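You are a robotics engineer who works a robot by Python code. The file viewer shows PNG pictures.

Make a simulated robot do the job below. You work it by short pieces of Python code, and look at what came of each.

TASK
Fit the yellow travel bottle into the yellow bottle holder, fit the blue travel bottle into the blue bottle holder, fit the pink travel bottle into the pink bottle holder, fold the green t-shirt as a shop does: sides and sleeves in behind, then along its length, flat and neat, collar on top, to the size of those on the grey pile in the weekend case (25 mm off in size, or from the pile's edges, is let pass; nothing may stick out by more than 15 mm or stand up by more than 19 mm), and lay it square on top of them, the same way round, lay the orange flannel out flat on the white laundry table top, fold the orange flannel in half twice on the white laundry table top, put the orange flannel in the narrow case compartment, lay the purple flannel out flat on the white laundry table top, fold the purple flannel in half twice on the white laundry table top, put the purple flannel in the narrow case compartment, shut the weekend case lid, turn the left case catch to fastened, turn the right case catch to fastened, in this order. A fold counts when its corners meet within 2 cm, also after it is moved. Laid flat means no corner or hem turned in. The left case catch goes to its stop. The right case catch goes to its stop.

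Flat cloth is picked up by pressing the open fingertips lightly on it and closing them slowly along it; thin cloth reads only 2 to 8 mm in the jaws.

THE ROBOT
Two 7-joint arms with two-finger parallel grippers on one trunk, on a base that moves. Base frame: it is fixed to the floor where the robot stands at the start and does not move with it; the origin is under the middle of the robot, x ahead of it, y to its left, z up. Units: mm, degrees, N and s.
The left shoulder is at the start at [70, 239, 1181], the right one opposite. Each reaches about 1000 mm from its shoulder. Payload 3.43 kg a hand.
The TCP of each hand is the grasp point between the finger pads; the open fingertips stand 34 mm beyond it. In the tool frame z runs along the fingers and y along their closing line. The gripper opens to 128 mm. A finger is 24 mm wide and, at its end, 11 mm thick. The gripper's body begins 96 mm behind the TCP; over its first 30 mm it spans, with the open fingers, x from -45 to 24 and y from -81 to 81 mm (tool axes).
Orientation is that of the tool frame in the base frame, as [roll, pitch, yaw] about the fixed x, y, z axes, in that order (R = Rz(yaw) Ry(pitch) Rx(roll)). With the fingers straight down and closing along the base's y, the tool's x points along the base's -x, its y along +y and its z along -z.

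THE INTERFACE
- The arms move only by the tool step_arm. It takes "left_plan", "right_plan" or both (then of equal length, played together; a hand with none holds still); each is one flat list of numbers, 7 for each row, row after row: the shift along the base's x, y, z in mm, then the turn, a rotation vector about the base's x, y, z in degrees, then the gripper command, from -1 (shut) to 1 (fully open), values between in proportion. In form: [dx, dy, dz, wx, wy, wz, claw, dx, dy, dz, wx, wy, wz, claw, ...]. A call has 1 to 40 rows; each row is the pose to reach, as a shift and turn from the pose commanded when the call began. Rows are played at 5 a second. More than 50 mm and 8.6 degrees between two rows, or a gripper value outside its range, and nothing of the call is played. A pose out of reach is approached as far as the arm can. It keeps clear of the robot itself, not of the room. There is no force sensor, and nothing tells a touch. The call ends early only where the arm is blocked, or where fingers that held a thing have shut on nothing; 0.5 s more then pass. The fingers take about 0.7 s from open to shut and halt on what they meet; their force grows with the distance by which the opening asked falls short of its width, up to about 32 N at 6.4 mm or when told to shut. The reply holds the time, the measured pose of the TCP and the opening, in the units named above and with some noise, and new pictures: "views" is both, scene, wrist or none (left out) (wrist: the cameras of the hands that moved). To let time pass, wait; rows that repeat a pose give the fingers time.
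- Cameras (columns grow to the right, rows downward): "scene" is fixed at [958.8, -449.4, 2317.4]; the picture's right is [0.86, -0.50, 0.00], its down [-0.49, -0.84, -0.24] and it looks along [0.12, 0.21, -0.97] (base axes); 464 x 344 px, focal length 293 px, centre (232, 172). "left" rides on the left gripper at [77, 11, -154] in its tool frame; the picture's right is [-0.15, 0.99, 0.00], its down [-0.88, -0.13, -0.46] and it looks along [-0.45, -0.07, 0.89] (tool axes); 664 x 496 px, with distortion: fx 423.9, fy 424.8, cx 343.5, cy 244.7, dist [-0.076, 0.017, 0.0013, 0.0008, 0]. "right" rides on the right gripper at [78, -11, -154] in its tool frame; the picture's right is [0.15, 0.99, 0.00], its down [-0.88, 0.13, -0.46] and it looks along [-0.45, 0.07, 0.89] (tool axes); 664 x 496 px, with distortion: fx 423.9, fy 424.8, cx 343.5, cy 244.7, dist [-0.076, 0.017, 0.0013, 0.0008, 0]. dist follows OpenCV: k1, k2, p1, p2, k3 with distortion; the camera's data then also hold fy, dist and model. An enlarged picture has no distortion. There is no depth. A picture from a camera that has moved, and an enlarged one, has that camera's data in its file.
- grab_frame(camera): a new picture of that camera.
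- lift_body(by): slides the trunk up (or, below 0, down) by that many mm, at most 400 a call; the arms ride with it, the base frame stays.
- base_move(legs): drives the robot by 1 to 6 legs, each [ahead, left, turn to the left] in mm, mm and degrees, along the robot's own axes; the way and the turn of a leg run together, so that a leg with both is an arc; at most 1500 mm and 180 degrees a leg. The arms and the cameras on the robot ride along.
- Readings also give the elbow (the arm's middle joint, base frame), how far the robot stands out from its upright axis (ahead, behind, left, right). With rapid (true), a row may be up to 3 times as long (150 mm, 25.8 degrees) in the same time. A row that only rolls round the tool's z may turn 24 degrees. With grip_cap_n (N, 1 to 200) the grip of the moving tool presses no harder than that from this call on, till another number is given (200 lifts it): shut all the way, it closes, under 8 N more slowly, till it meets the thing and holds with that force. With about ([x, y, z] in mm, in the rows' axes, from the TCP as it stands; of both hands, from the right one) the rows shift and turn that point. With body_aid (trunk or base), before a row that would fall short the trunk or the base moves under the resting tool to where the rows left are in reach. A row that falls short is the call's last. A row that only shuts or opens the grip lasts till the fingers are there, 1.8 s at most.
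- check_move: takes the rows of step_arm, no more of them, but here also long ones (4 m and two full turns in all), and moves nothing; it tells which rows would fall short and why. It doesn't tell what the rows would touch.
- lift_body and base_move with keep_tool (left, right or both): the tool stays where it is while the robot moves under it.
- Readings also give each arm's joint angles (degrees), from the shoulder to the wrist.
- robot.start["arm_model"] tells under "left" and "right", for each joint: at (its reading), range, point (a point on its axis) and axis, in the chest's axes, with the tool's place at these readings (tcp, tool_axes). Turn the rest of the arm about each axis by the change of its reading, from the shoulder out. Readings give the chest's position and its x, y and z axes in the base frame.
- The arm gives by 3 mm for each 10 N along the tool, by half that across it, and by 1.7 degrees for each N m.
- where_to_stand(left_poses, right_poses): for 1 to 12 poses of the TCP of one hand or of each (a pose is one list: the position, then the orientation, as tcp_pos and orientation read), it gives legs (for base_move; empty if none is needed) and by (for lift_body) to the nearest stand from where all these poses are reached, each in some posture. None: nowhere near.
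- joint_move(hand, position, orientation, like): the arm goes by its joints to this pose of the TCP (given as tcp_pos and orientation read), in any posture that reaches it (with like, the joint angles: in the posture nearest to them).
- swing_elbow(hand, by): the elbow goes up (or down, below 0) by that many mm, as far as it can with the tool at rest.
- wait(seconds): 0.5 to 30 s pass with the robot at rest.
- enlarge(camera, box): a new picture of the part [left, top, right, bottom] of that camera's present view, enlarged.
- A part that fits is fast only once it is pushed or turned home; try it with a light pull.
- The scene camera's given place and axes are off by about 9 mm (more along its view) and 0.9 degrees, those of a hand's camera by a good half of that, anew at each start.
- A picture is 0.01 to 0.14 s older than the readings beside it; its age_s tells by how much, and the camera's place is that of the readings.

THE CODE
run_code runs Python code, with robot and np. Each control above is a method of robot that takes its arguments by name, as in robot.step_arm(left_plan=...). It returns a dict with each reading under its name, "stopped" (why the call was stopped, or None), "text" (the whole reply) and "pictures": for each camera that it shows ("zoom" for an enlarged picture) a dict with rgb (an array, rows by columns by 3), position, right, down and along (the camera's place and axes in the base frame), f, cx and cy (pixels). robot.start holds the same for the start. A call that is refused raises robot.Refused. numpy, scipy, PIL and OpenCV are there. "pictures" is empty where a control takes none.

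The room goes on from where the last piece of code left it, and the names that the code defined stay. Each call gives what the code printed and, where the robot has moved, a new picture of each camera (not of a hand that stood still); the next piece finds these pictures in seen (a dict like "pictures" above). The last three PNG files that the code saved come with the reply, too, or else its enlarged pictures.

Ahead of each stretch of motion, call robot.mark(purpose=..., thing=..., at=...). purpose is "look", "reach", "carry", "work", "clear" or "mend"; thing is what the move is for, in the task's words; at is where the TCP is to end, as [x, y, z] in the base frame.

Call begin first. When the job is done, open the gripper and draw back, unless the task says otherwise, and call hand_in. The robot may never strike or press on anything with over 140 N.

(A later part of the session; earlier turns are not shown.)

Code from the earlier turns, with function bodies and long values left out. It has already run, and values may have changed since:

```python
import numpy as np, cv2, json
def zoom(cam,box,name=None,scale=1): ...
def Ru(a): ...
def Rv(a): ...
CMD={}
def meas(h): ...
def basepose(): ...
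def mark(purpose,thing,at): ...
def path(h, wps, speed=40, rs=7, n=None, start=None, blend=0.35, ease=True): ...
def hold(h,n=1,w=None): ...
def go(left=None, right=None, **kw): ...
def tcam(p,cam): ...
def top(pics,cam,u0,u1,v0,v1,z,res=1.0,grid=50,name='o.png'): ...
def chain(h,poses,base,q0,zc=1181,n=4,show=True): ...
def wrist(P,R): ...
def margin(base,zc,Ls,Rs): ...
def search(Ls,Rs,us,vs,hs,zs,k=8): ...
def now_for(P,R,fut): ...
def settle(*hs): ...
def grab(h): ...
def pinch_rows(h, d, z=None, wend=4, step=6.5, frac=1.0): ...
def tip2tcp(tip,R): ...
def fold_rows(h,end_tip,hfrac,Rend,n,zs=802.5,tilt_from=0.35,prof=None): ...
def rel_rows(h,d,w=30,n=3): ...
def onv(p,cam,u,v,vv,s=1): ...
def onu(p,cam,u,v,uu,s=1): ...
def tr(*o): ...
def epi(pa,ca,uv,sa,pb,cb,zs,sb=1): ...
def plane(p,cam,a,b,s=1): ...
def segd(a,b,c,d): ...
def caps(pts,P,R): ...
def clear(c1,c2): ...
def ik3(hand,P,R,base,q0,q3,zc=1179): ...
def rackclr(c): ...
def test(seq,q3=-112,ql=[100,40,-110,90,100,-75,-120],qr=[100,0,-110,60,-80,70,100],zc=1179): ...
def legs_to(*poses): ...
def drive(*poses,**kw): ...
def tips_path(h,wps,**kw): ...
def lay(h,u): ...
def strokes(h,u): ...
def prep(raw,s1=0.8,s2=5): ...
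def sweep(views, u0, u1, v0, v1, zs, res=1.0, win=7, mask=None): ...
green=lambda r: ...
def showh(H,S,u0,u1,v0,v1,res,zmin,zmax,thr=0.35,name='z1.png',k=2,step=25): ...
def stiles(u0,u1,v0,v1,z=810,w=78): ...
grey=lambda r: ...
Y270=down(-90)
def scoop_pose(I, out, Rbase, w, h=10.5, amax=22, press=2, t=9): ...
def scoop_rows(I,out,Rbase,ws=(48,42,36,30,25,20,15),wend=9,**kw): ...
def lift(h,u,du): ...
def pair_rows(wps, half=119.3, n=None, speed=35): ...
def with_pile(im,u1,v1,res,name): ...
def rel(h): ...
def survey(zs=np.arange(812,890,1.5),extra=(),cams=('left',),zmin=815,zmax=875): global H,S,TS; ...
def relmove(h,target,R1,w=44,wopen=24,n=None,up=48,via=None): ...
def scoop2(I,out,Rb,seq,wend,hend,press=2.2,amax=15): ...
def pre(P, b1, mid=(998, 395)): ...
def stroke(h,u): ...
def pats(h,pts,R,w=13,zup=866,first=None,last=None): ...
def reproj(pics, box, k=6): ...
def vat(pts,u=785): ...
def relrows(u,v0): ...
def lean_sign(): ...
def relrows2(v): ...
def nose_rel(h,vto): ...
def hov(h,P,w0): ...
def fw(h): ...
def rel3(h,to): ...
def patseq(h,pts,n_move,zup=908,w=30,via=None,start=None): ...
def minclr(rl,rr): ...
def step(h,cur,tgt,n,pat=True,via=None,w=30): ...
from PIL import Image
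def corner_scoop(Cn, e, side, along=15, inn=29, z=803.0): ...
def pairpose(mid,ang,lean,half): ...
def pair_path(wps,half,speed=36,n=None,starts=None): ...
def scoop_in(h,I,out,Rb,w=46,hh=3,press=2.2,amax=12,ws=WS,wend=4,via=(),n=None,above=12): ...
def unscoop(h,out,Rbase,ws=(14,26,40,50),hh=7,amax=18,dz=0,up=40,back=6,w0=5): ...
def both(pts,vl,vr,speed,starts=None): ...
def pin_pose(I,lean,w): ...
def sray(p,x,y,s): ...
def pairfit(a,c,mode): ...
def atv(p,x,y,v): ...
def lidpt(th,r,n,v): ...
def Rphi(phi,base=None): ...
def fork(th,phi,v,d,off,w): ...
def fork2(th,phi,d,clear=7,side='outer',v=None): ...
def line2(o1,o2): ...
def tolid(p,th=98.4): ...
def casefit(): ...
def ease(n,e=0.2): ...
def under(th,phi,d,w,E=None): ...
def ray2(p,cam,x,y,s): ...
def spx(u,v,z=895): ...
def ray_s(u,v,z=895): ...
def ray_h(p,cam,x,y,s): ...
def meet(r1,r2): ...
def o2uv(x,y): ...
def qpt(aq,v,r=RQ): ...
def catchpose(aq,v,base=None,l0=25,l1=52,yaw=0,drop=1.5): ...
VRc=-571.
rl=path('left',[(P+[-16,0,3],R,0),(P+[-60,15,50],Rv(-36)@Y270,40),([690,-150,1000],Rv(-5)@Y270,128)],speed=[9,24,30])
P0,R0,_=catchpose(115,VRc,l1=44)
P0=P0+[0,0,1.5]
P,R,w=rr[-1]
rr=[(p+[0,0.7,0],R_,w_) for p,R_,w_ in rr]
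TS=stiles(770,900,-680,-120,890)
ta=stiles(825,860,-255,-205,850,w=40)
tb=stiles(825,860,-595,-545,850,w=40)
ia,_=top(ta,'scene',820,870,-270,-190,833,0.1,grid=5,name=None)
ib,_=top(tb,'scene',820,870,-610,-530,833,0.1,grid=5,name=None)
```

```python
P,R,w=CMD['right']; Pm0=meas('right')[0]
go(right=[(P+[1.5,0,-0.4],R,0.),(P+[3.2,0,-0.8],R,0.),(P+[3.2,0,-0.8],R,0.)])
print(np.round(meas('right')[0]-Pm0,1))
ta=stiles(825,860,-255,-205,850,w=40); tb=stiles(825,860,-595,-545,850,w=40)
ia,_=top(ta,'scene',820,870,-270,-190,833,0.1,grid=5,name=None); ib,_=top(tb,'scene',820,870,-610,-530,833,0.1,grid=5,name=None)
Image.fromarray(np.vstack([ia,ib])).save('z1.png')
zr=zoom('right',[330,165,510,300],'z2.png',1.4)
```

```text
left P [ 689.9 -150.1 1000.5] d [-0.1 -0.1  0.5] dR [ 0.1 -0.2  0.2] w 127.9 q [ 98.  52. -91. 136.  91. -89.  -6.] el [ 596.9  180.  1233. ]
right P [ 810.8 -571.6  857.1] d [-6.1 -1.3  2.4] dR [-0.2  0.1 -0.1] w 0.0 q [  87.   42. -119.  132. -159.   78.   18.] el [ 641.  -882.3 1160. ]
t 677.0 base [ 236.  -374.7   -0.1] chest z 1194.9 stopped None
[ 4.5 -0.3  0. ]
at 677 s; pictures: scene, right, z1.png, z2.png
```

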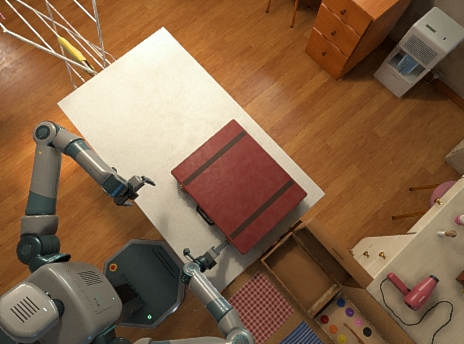

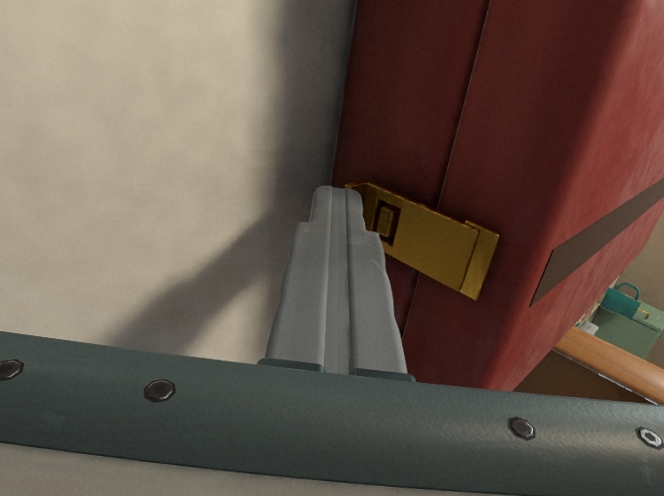

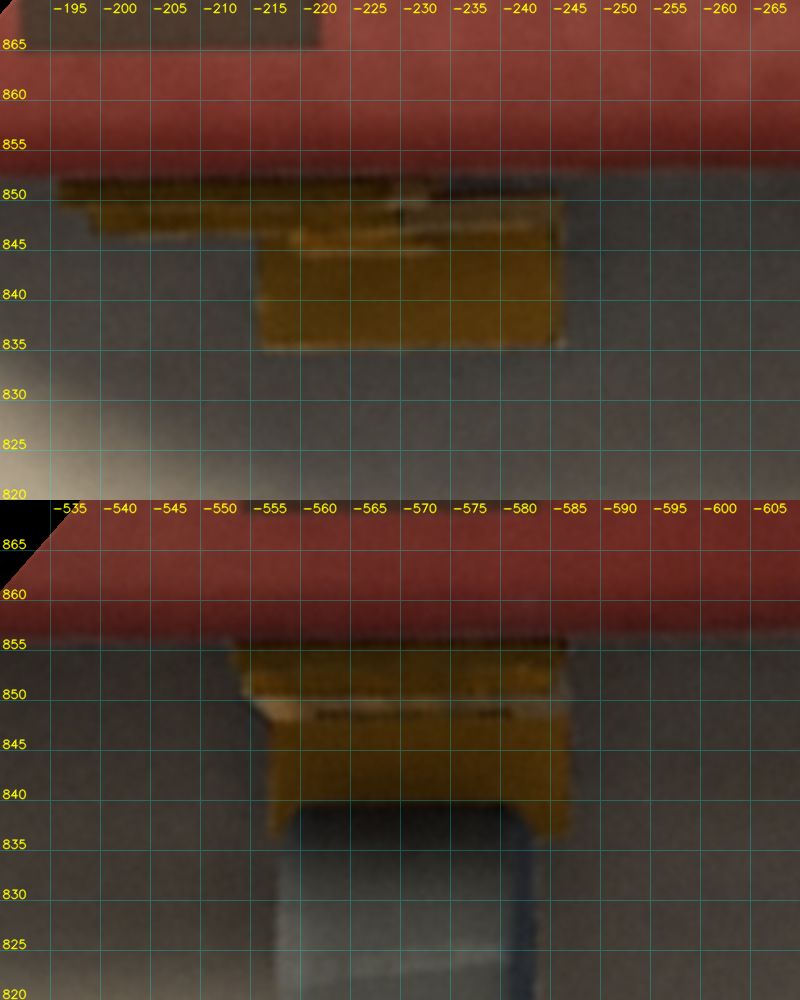

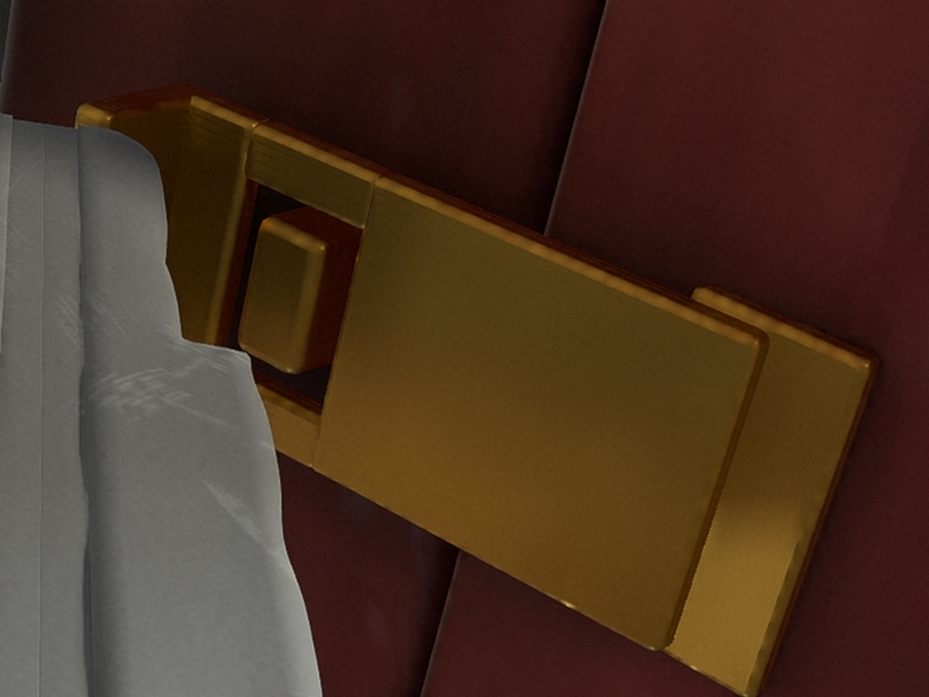

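```python
Pl=np.array([905,-435,917+34.])
rl=path('left',[([830,-330,1000],Y270,40),(Pl+[0,0,18],Y270,20),(Pl+[0,0,0],Y270,20),(Pl+[0,0,-8],Y270,20)],speed=[36,28,9,4])
b=basepose(); print(len(rl),minclr(rl,hold('right',len(rl))))
mark('mend','right case catch',Pl)
go(left=rl)
```

```text
17 [284, 233, 195, 167, 144, 123, 109, 102, 100]
left P [ 904.8 -435.7  955. ] d [-0.2 -0.7 12. ] dR [ 0.  -0.1  0.2] w 20.7 q [ 91.   4. -92.  70.  92. -88. -24.] el [ 737.9 -139.8 1202. ]
right P [ 810.6 -571.7  857.3] d [-6.3 -1.4  2.6] dR [ 0.   0.1 -0.1] w 0.0 q [  87.   42. -119.  132. -159.   78.   18.] el [ 641.  -882.3 1160. ]
t 680.5 base [ 235.9 -374.6   -0.1] chest z 1194.5 stopped None
at 680 s; pictures: scene, left
```

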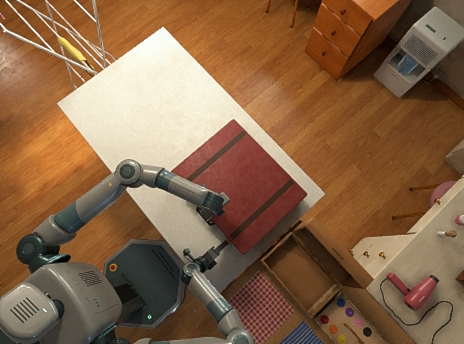

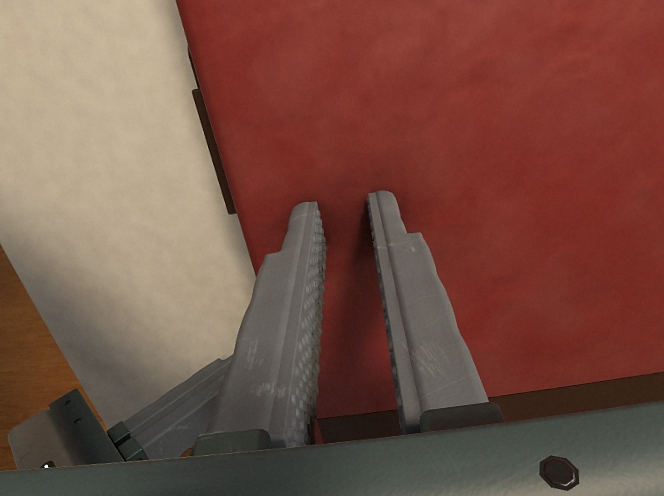

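```python
def hasps():
    ta=stiles(825,865,-255,-205,850,w=40); tb=stiles(825,865,-595,-545,850,w=40)
    ia,_=top(ta,'scene',820,870,-270,-190,833,0.1,grid=5,name=None); ib,_=top(tb,'scene',820,870,-610,-530,833,0.1,grid=5,name=None)
    Image.fromarray(np.vstack([ia,ib])).save('z1.png')
P,R,w=CMD['right']; Pm0=meas('right')[0]
mark('work','right case catch',P+[4,0,-1])
go(right=[(P+[2,0,-0.5],R,0.),(P+[4,0,-1],R,0.),(P+[4,0,-1],R,0.)])
print(np.round(meas('right')[0]-Pm0,1))
hasps()
zr=zoom('right',[330,165,510,300],'z2.png',1.4)
```

```text
left P [ 904.8 -435.7  955. ] d [-0.2 -0.7 12. ] dR [ 0.  -0.1  0.2] w 20.7 q [ 91.   4. -92.  70.  92. -88. -24.] el [ 737.7 -140.8 1201. ]
right P [ 811.6 -571.6  856.7] d [-9.3 -1.3  3. ] dR [ 0.   0.2 -0. ] w 0.0 q [  87.   42. -119.  131. -158.   78.   18.] el [ 641.  -882.3 1160. ]
t 681.1 base [ 235.9 -374.6   -0.1] chest z 1194.2 stopped None
[ 1.   0.  -0.6]
at 681 s; pictures: scene, z1.png, z2.png
```

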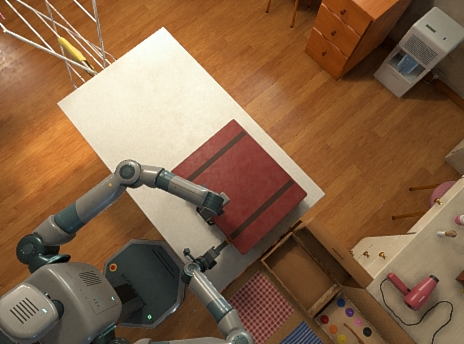

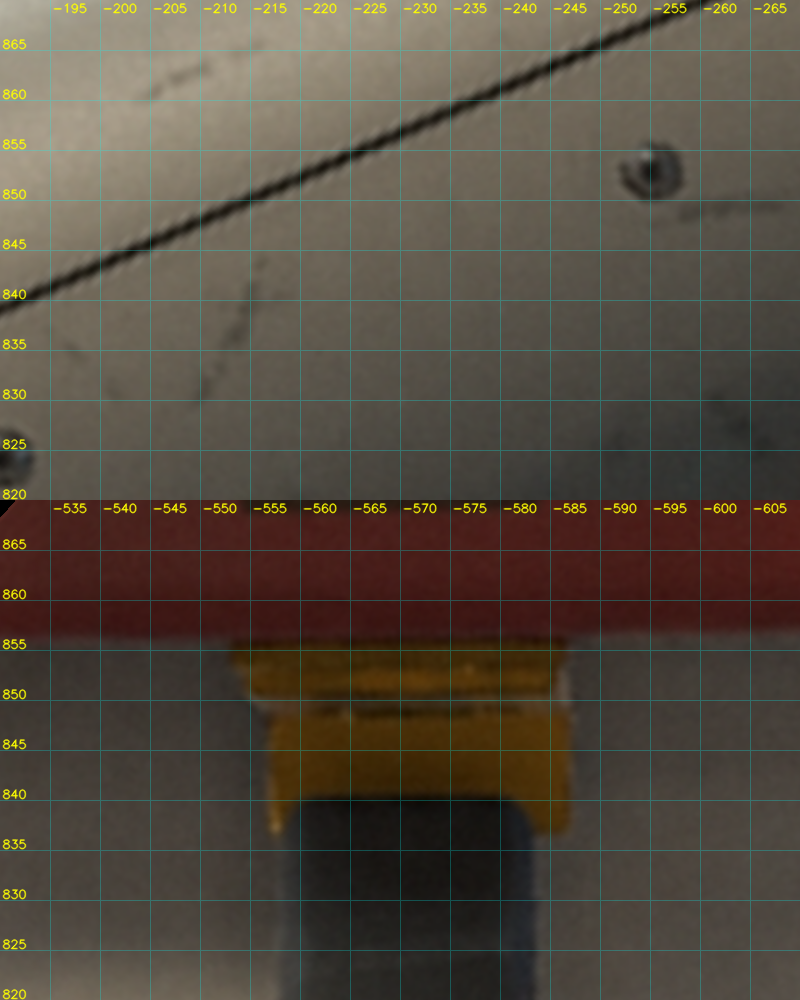

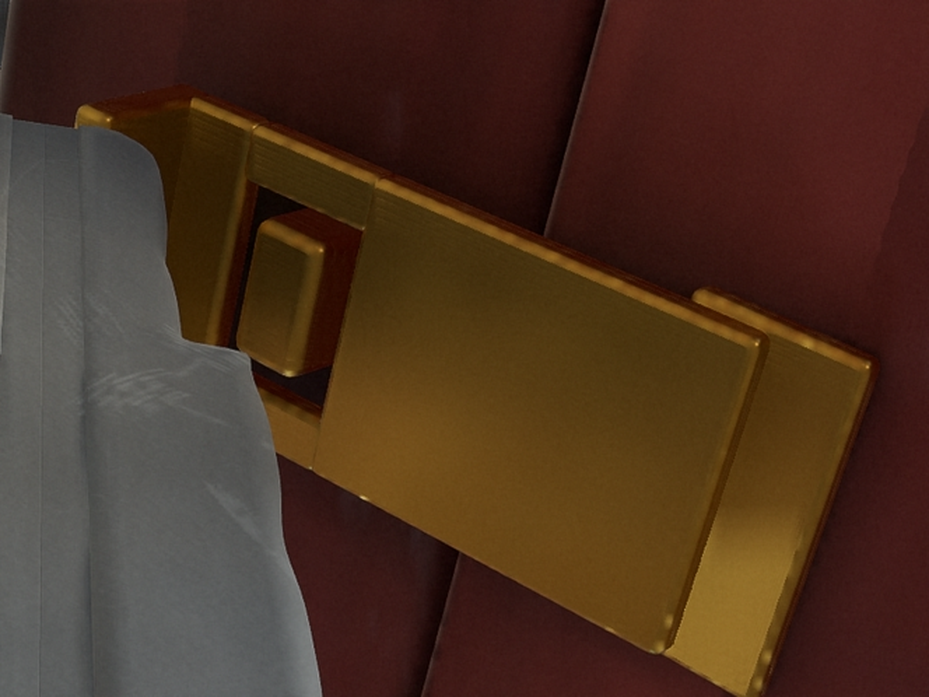

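```python
P,R,w=CMD['right']; Pm0=meas('right')[0]
go(right=[(P+[2,0,-0.3],R,0.),(P+[4,0,-0.6],R,0.),(P+[4,0,-0.6],R,0.)])
print(np.round(meas('right')[0]-Pm0,1))
hasps()
zr=zoom('right',[330,165,510,300],'z2.png',1.4)
```

```text
left P [ 904.8 -435.7  955. ] d [-0.2 -0.7 12. ] dR [ 0.  -0.1  0.2] w 20.7 q [ 91.   4. -92.  70.  92. -88. -24.] el [ 737.7 -140.8 1201. ]
right P [ 814.4 -571.6  856.1] d [-10.5  -1.3   3. ] dR [ 0.   0.4 -0. ] w 0.0 q [  87.   42. -119.  131. -158.   77.   17.] el [ 641.2 -881.3 1160. ]
t 681.8 base [ 235.8 -374.6   -0.1] chest z 1194.1 stopped None
[ 2.7  0.  -0.6]
at 682 s; pictures: scene, z1.png, z2.png
```

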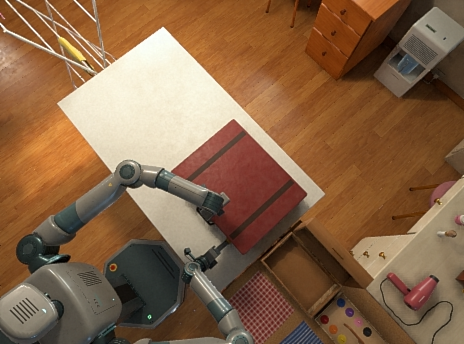

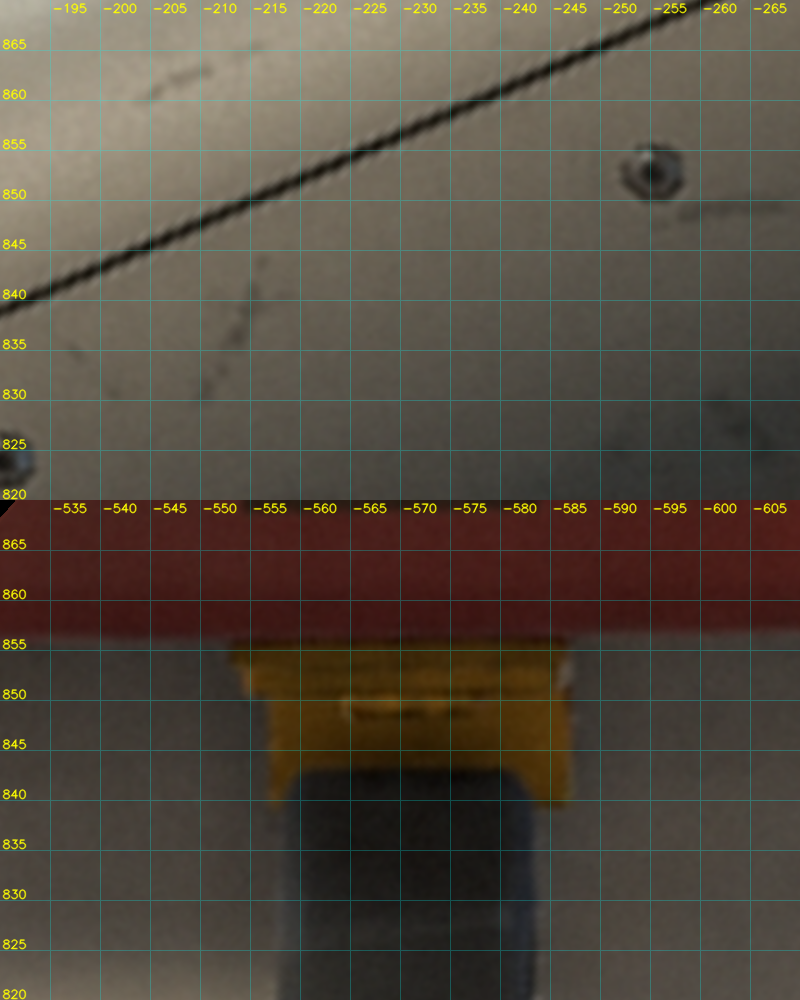

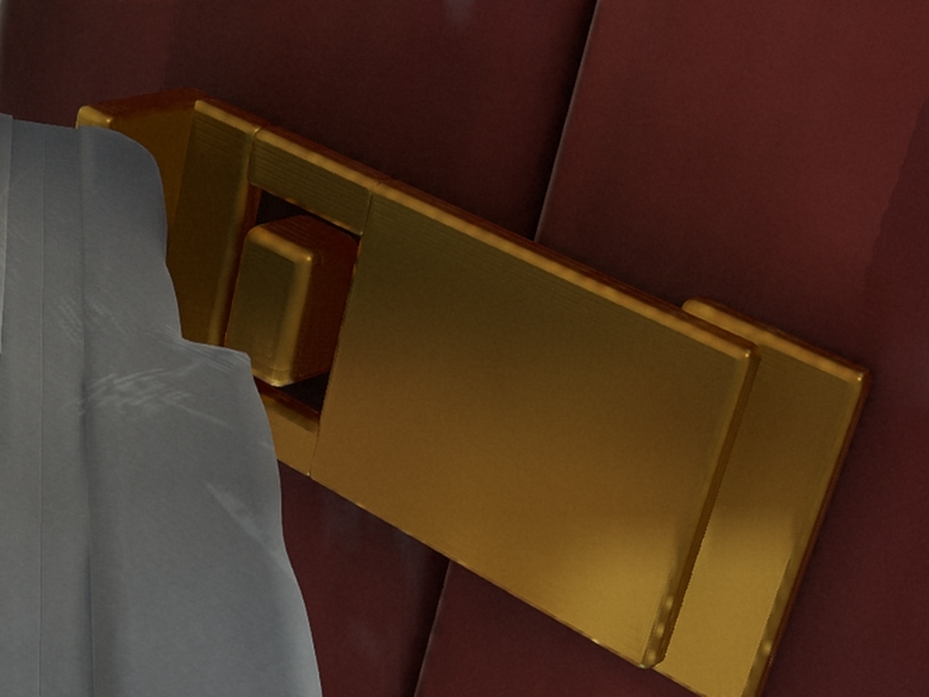

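```python
P,R,w=CMD['right']
rr=path('right',[(P+[-24,0,4],R,0),(P+[-70,-8,52],Rv(-32)@Y270,40),([690,-600,1000],Rv(-5)@Y270,128)],speed=[10,24,28])
Pl=np.array(CMD['left'][0])
rl=hold('left',2)+path('left',[(Pl+[-4,2,40],Y270,24),([700,-220,1010],Rv(-5)@Y270,128)],speed=[14,36])
N=max(len(rl),len(rr)); rl+=[rl[-1]]*(N-len(rl)); rr+=[rr[-1]]*(N-len(rr))
b=basepose(); print(N,minclr(rl,rr))
mark('clear','right case catch',rr[-1][0])
go(left=rl,right=rr)
hasps()
ps=grab('scene'); Image.fromarray(ps['rgb']).resize((928,688),Image.LANCZOS).save('z2.png')
z=zoom('scene',[160,105,320,265],'z3.png',2.2)
```

```text
16 [98, 108, 116, 116, 117, 127, 160, 213]
left P [ 700.6 -220.  1010.2] d [0.6 0.  0.2] dR [-0.3 -0.1  0.2] w 127.7 q [ 99.  41. -91. 132.  93. -89.   2.] el [ 649.9  118.7 1248. ]
right P [ 689.2 -601.6 1000.3] d [-0.8 -1.6  0.3] dR [ 0.1 -0.  -0. ] w 128.1 q [ 112.   50. -109.  136.  -87.   78.   -7.] el [ 585.8 -924.2 1299. ]
t 685.6 base [ 235.9 -374.6   -0.1] chest z 1194.9 stopped None
at 686 s; pictures: scene, right, left, z1.png, z2.png, z3.png
```

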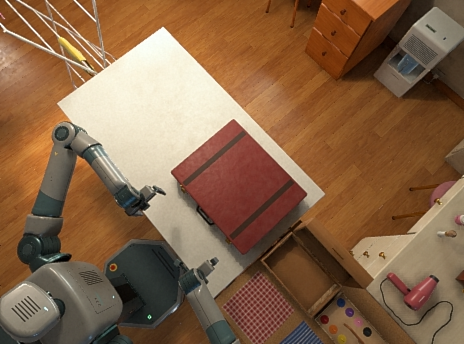

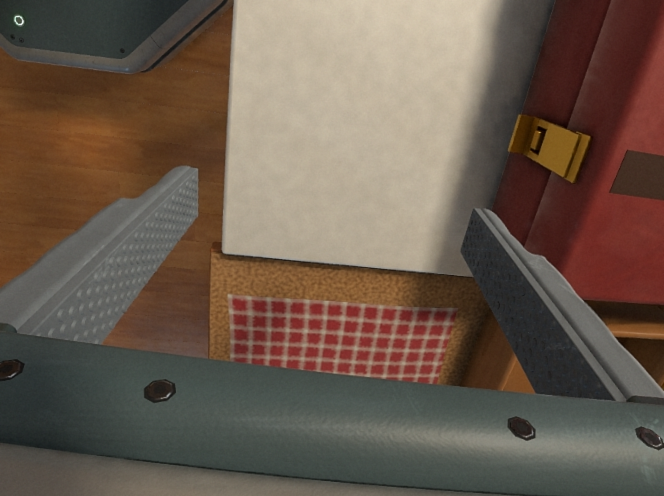

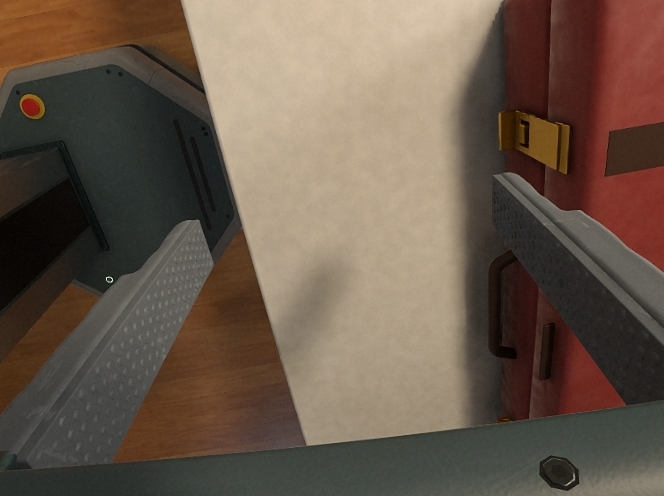

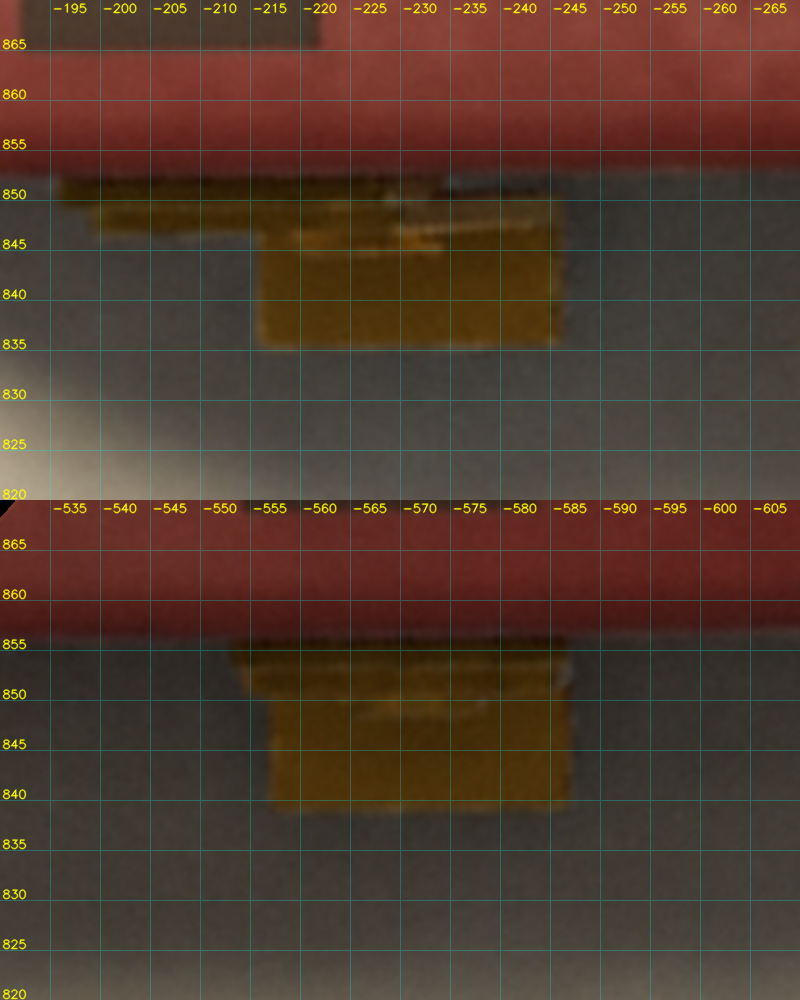

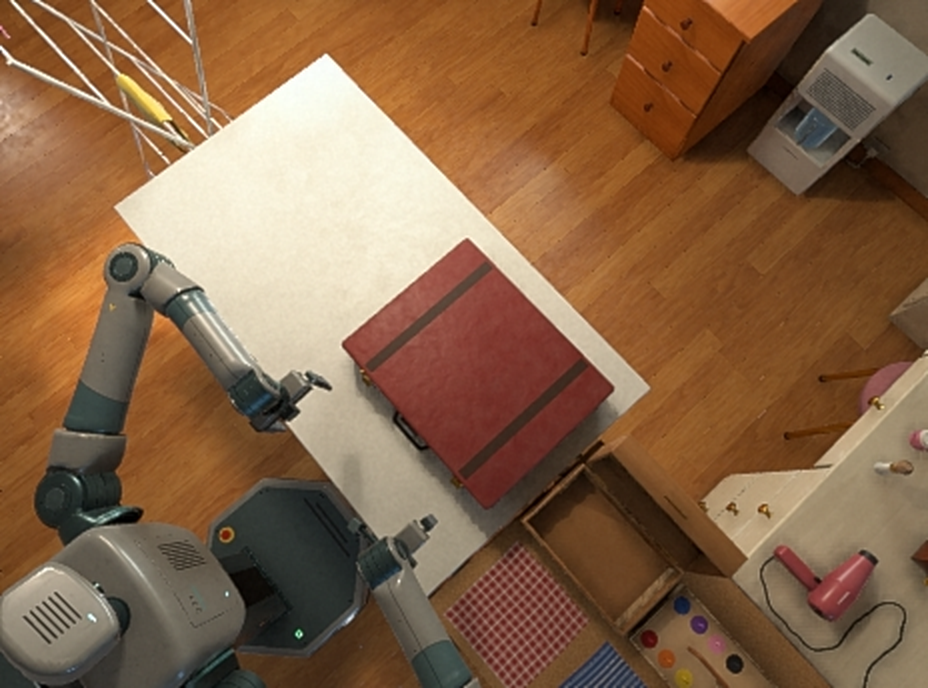

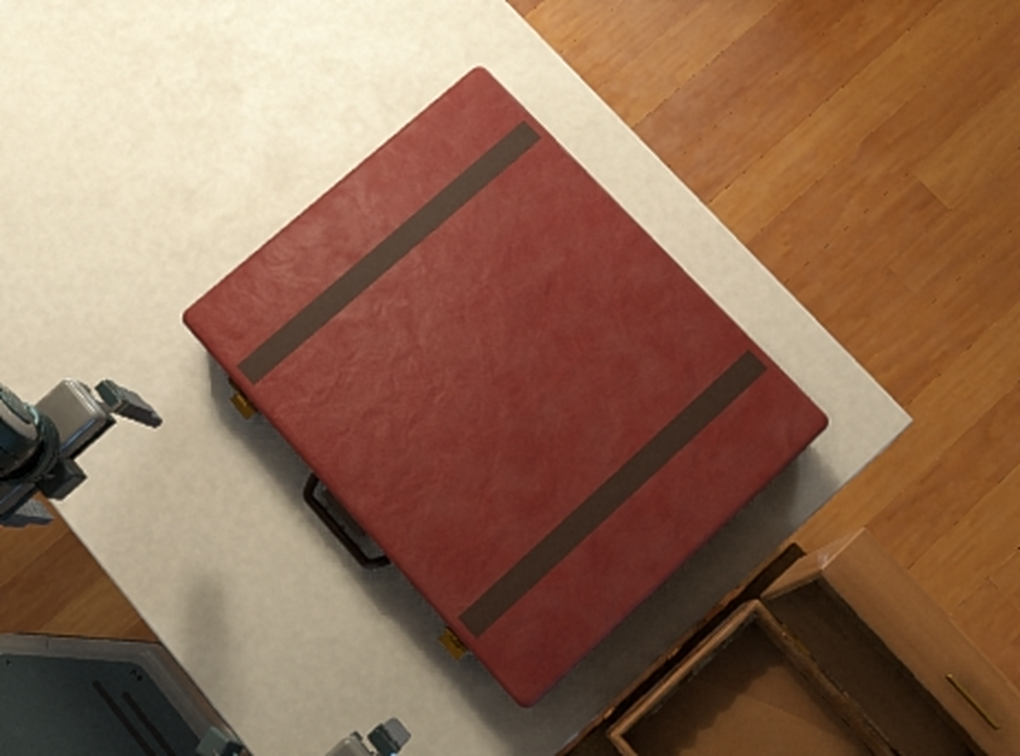

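```python
s0=robot.start['pictures']['scene']['rgb']; s1=grab('scene')['rgb']
d_=np.abs(cv2.GaussianBlur(s0,(0,0),0.8).astype(int)-cv2.GaussianBlur(s1,(0,0),0.8).astype(int)).max(2)
Image.fromarray(np.hstack([s0,s1])).resize((1392,516),Image.LANCZOS).save('z1.png')
Image.fromarray(np.clip(d_*4,0,255).astype(np.uint8)).resize((928,688)).save('z2.png')
```

```text
at 686 s; pictures: z1.png, z2.png
```

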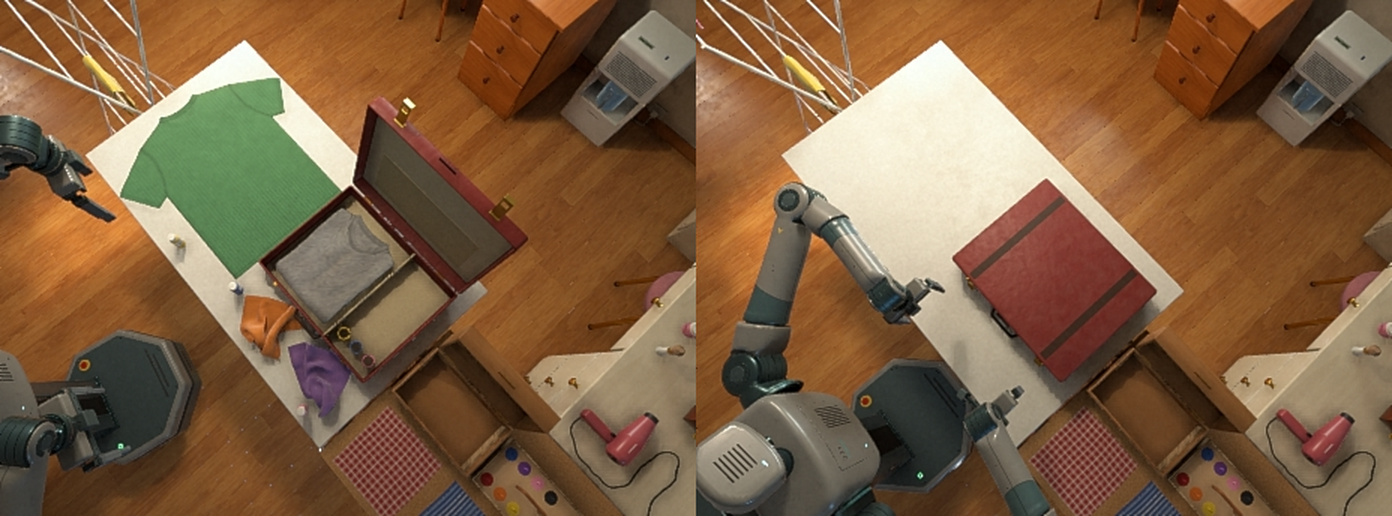

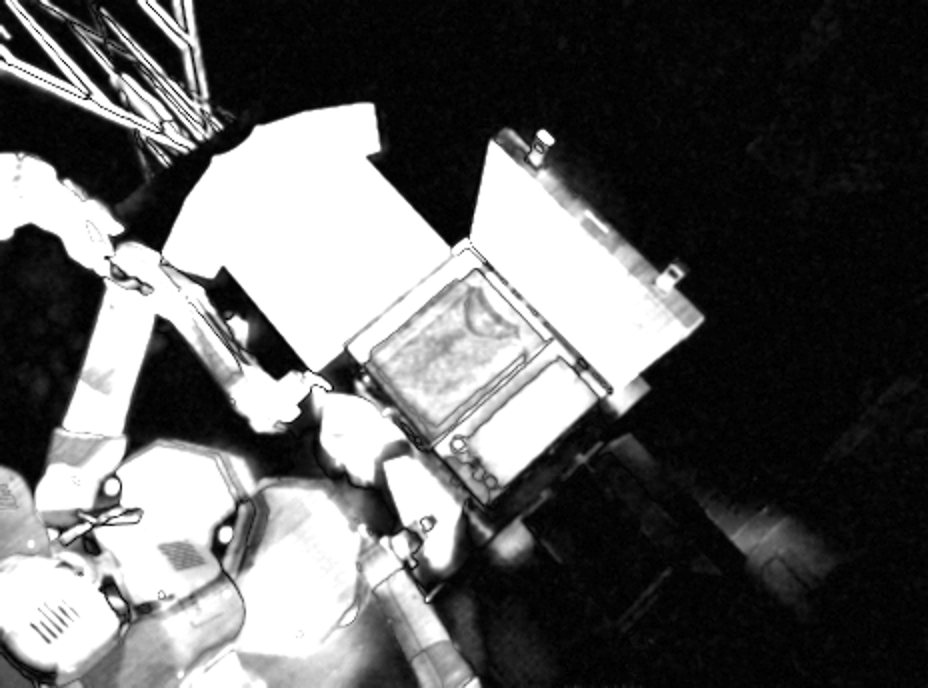

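Request:
hand_in()

```text
Handed in.
```

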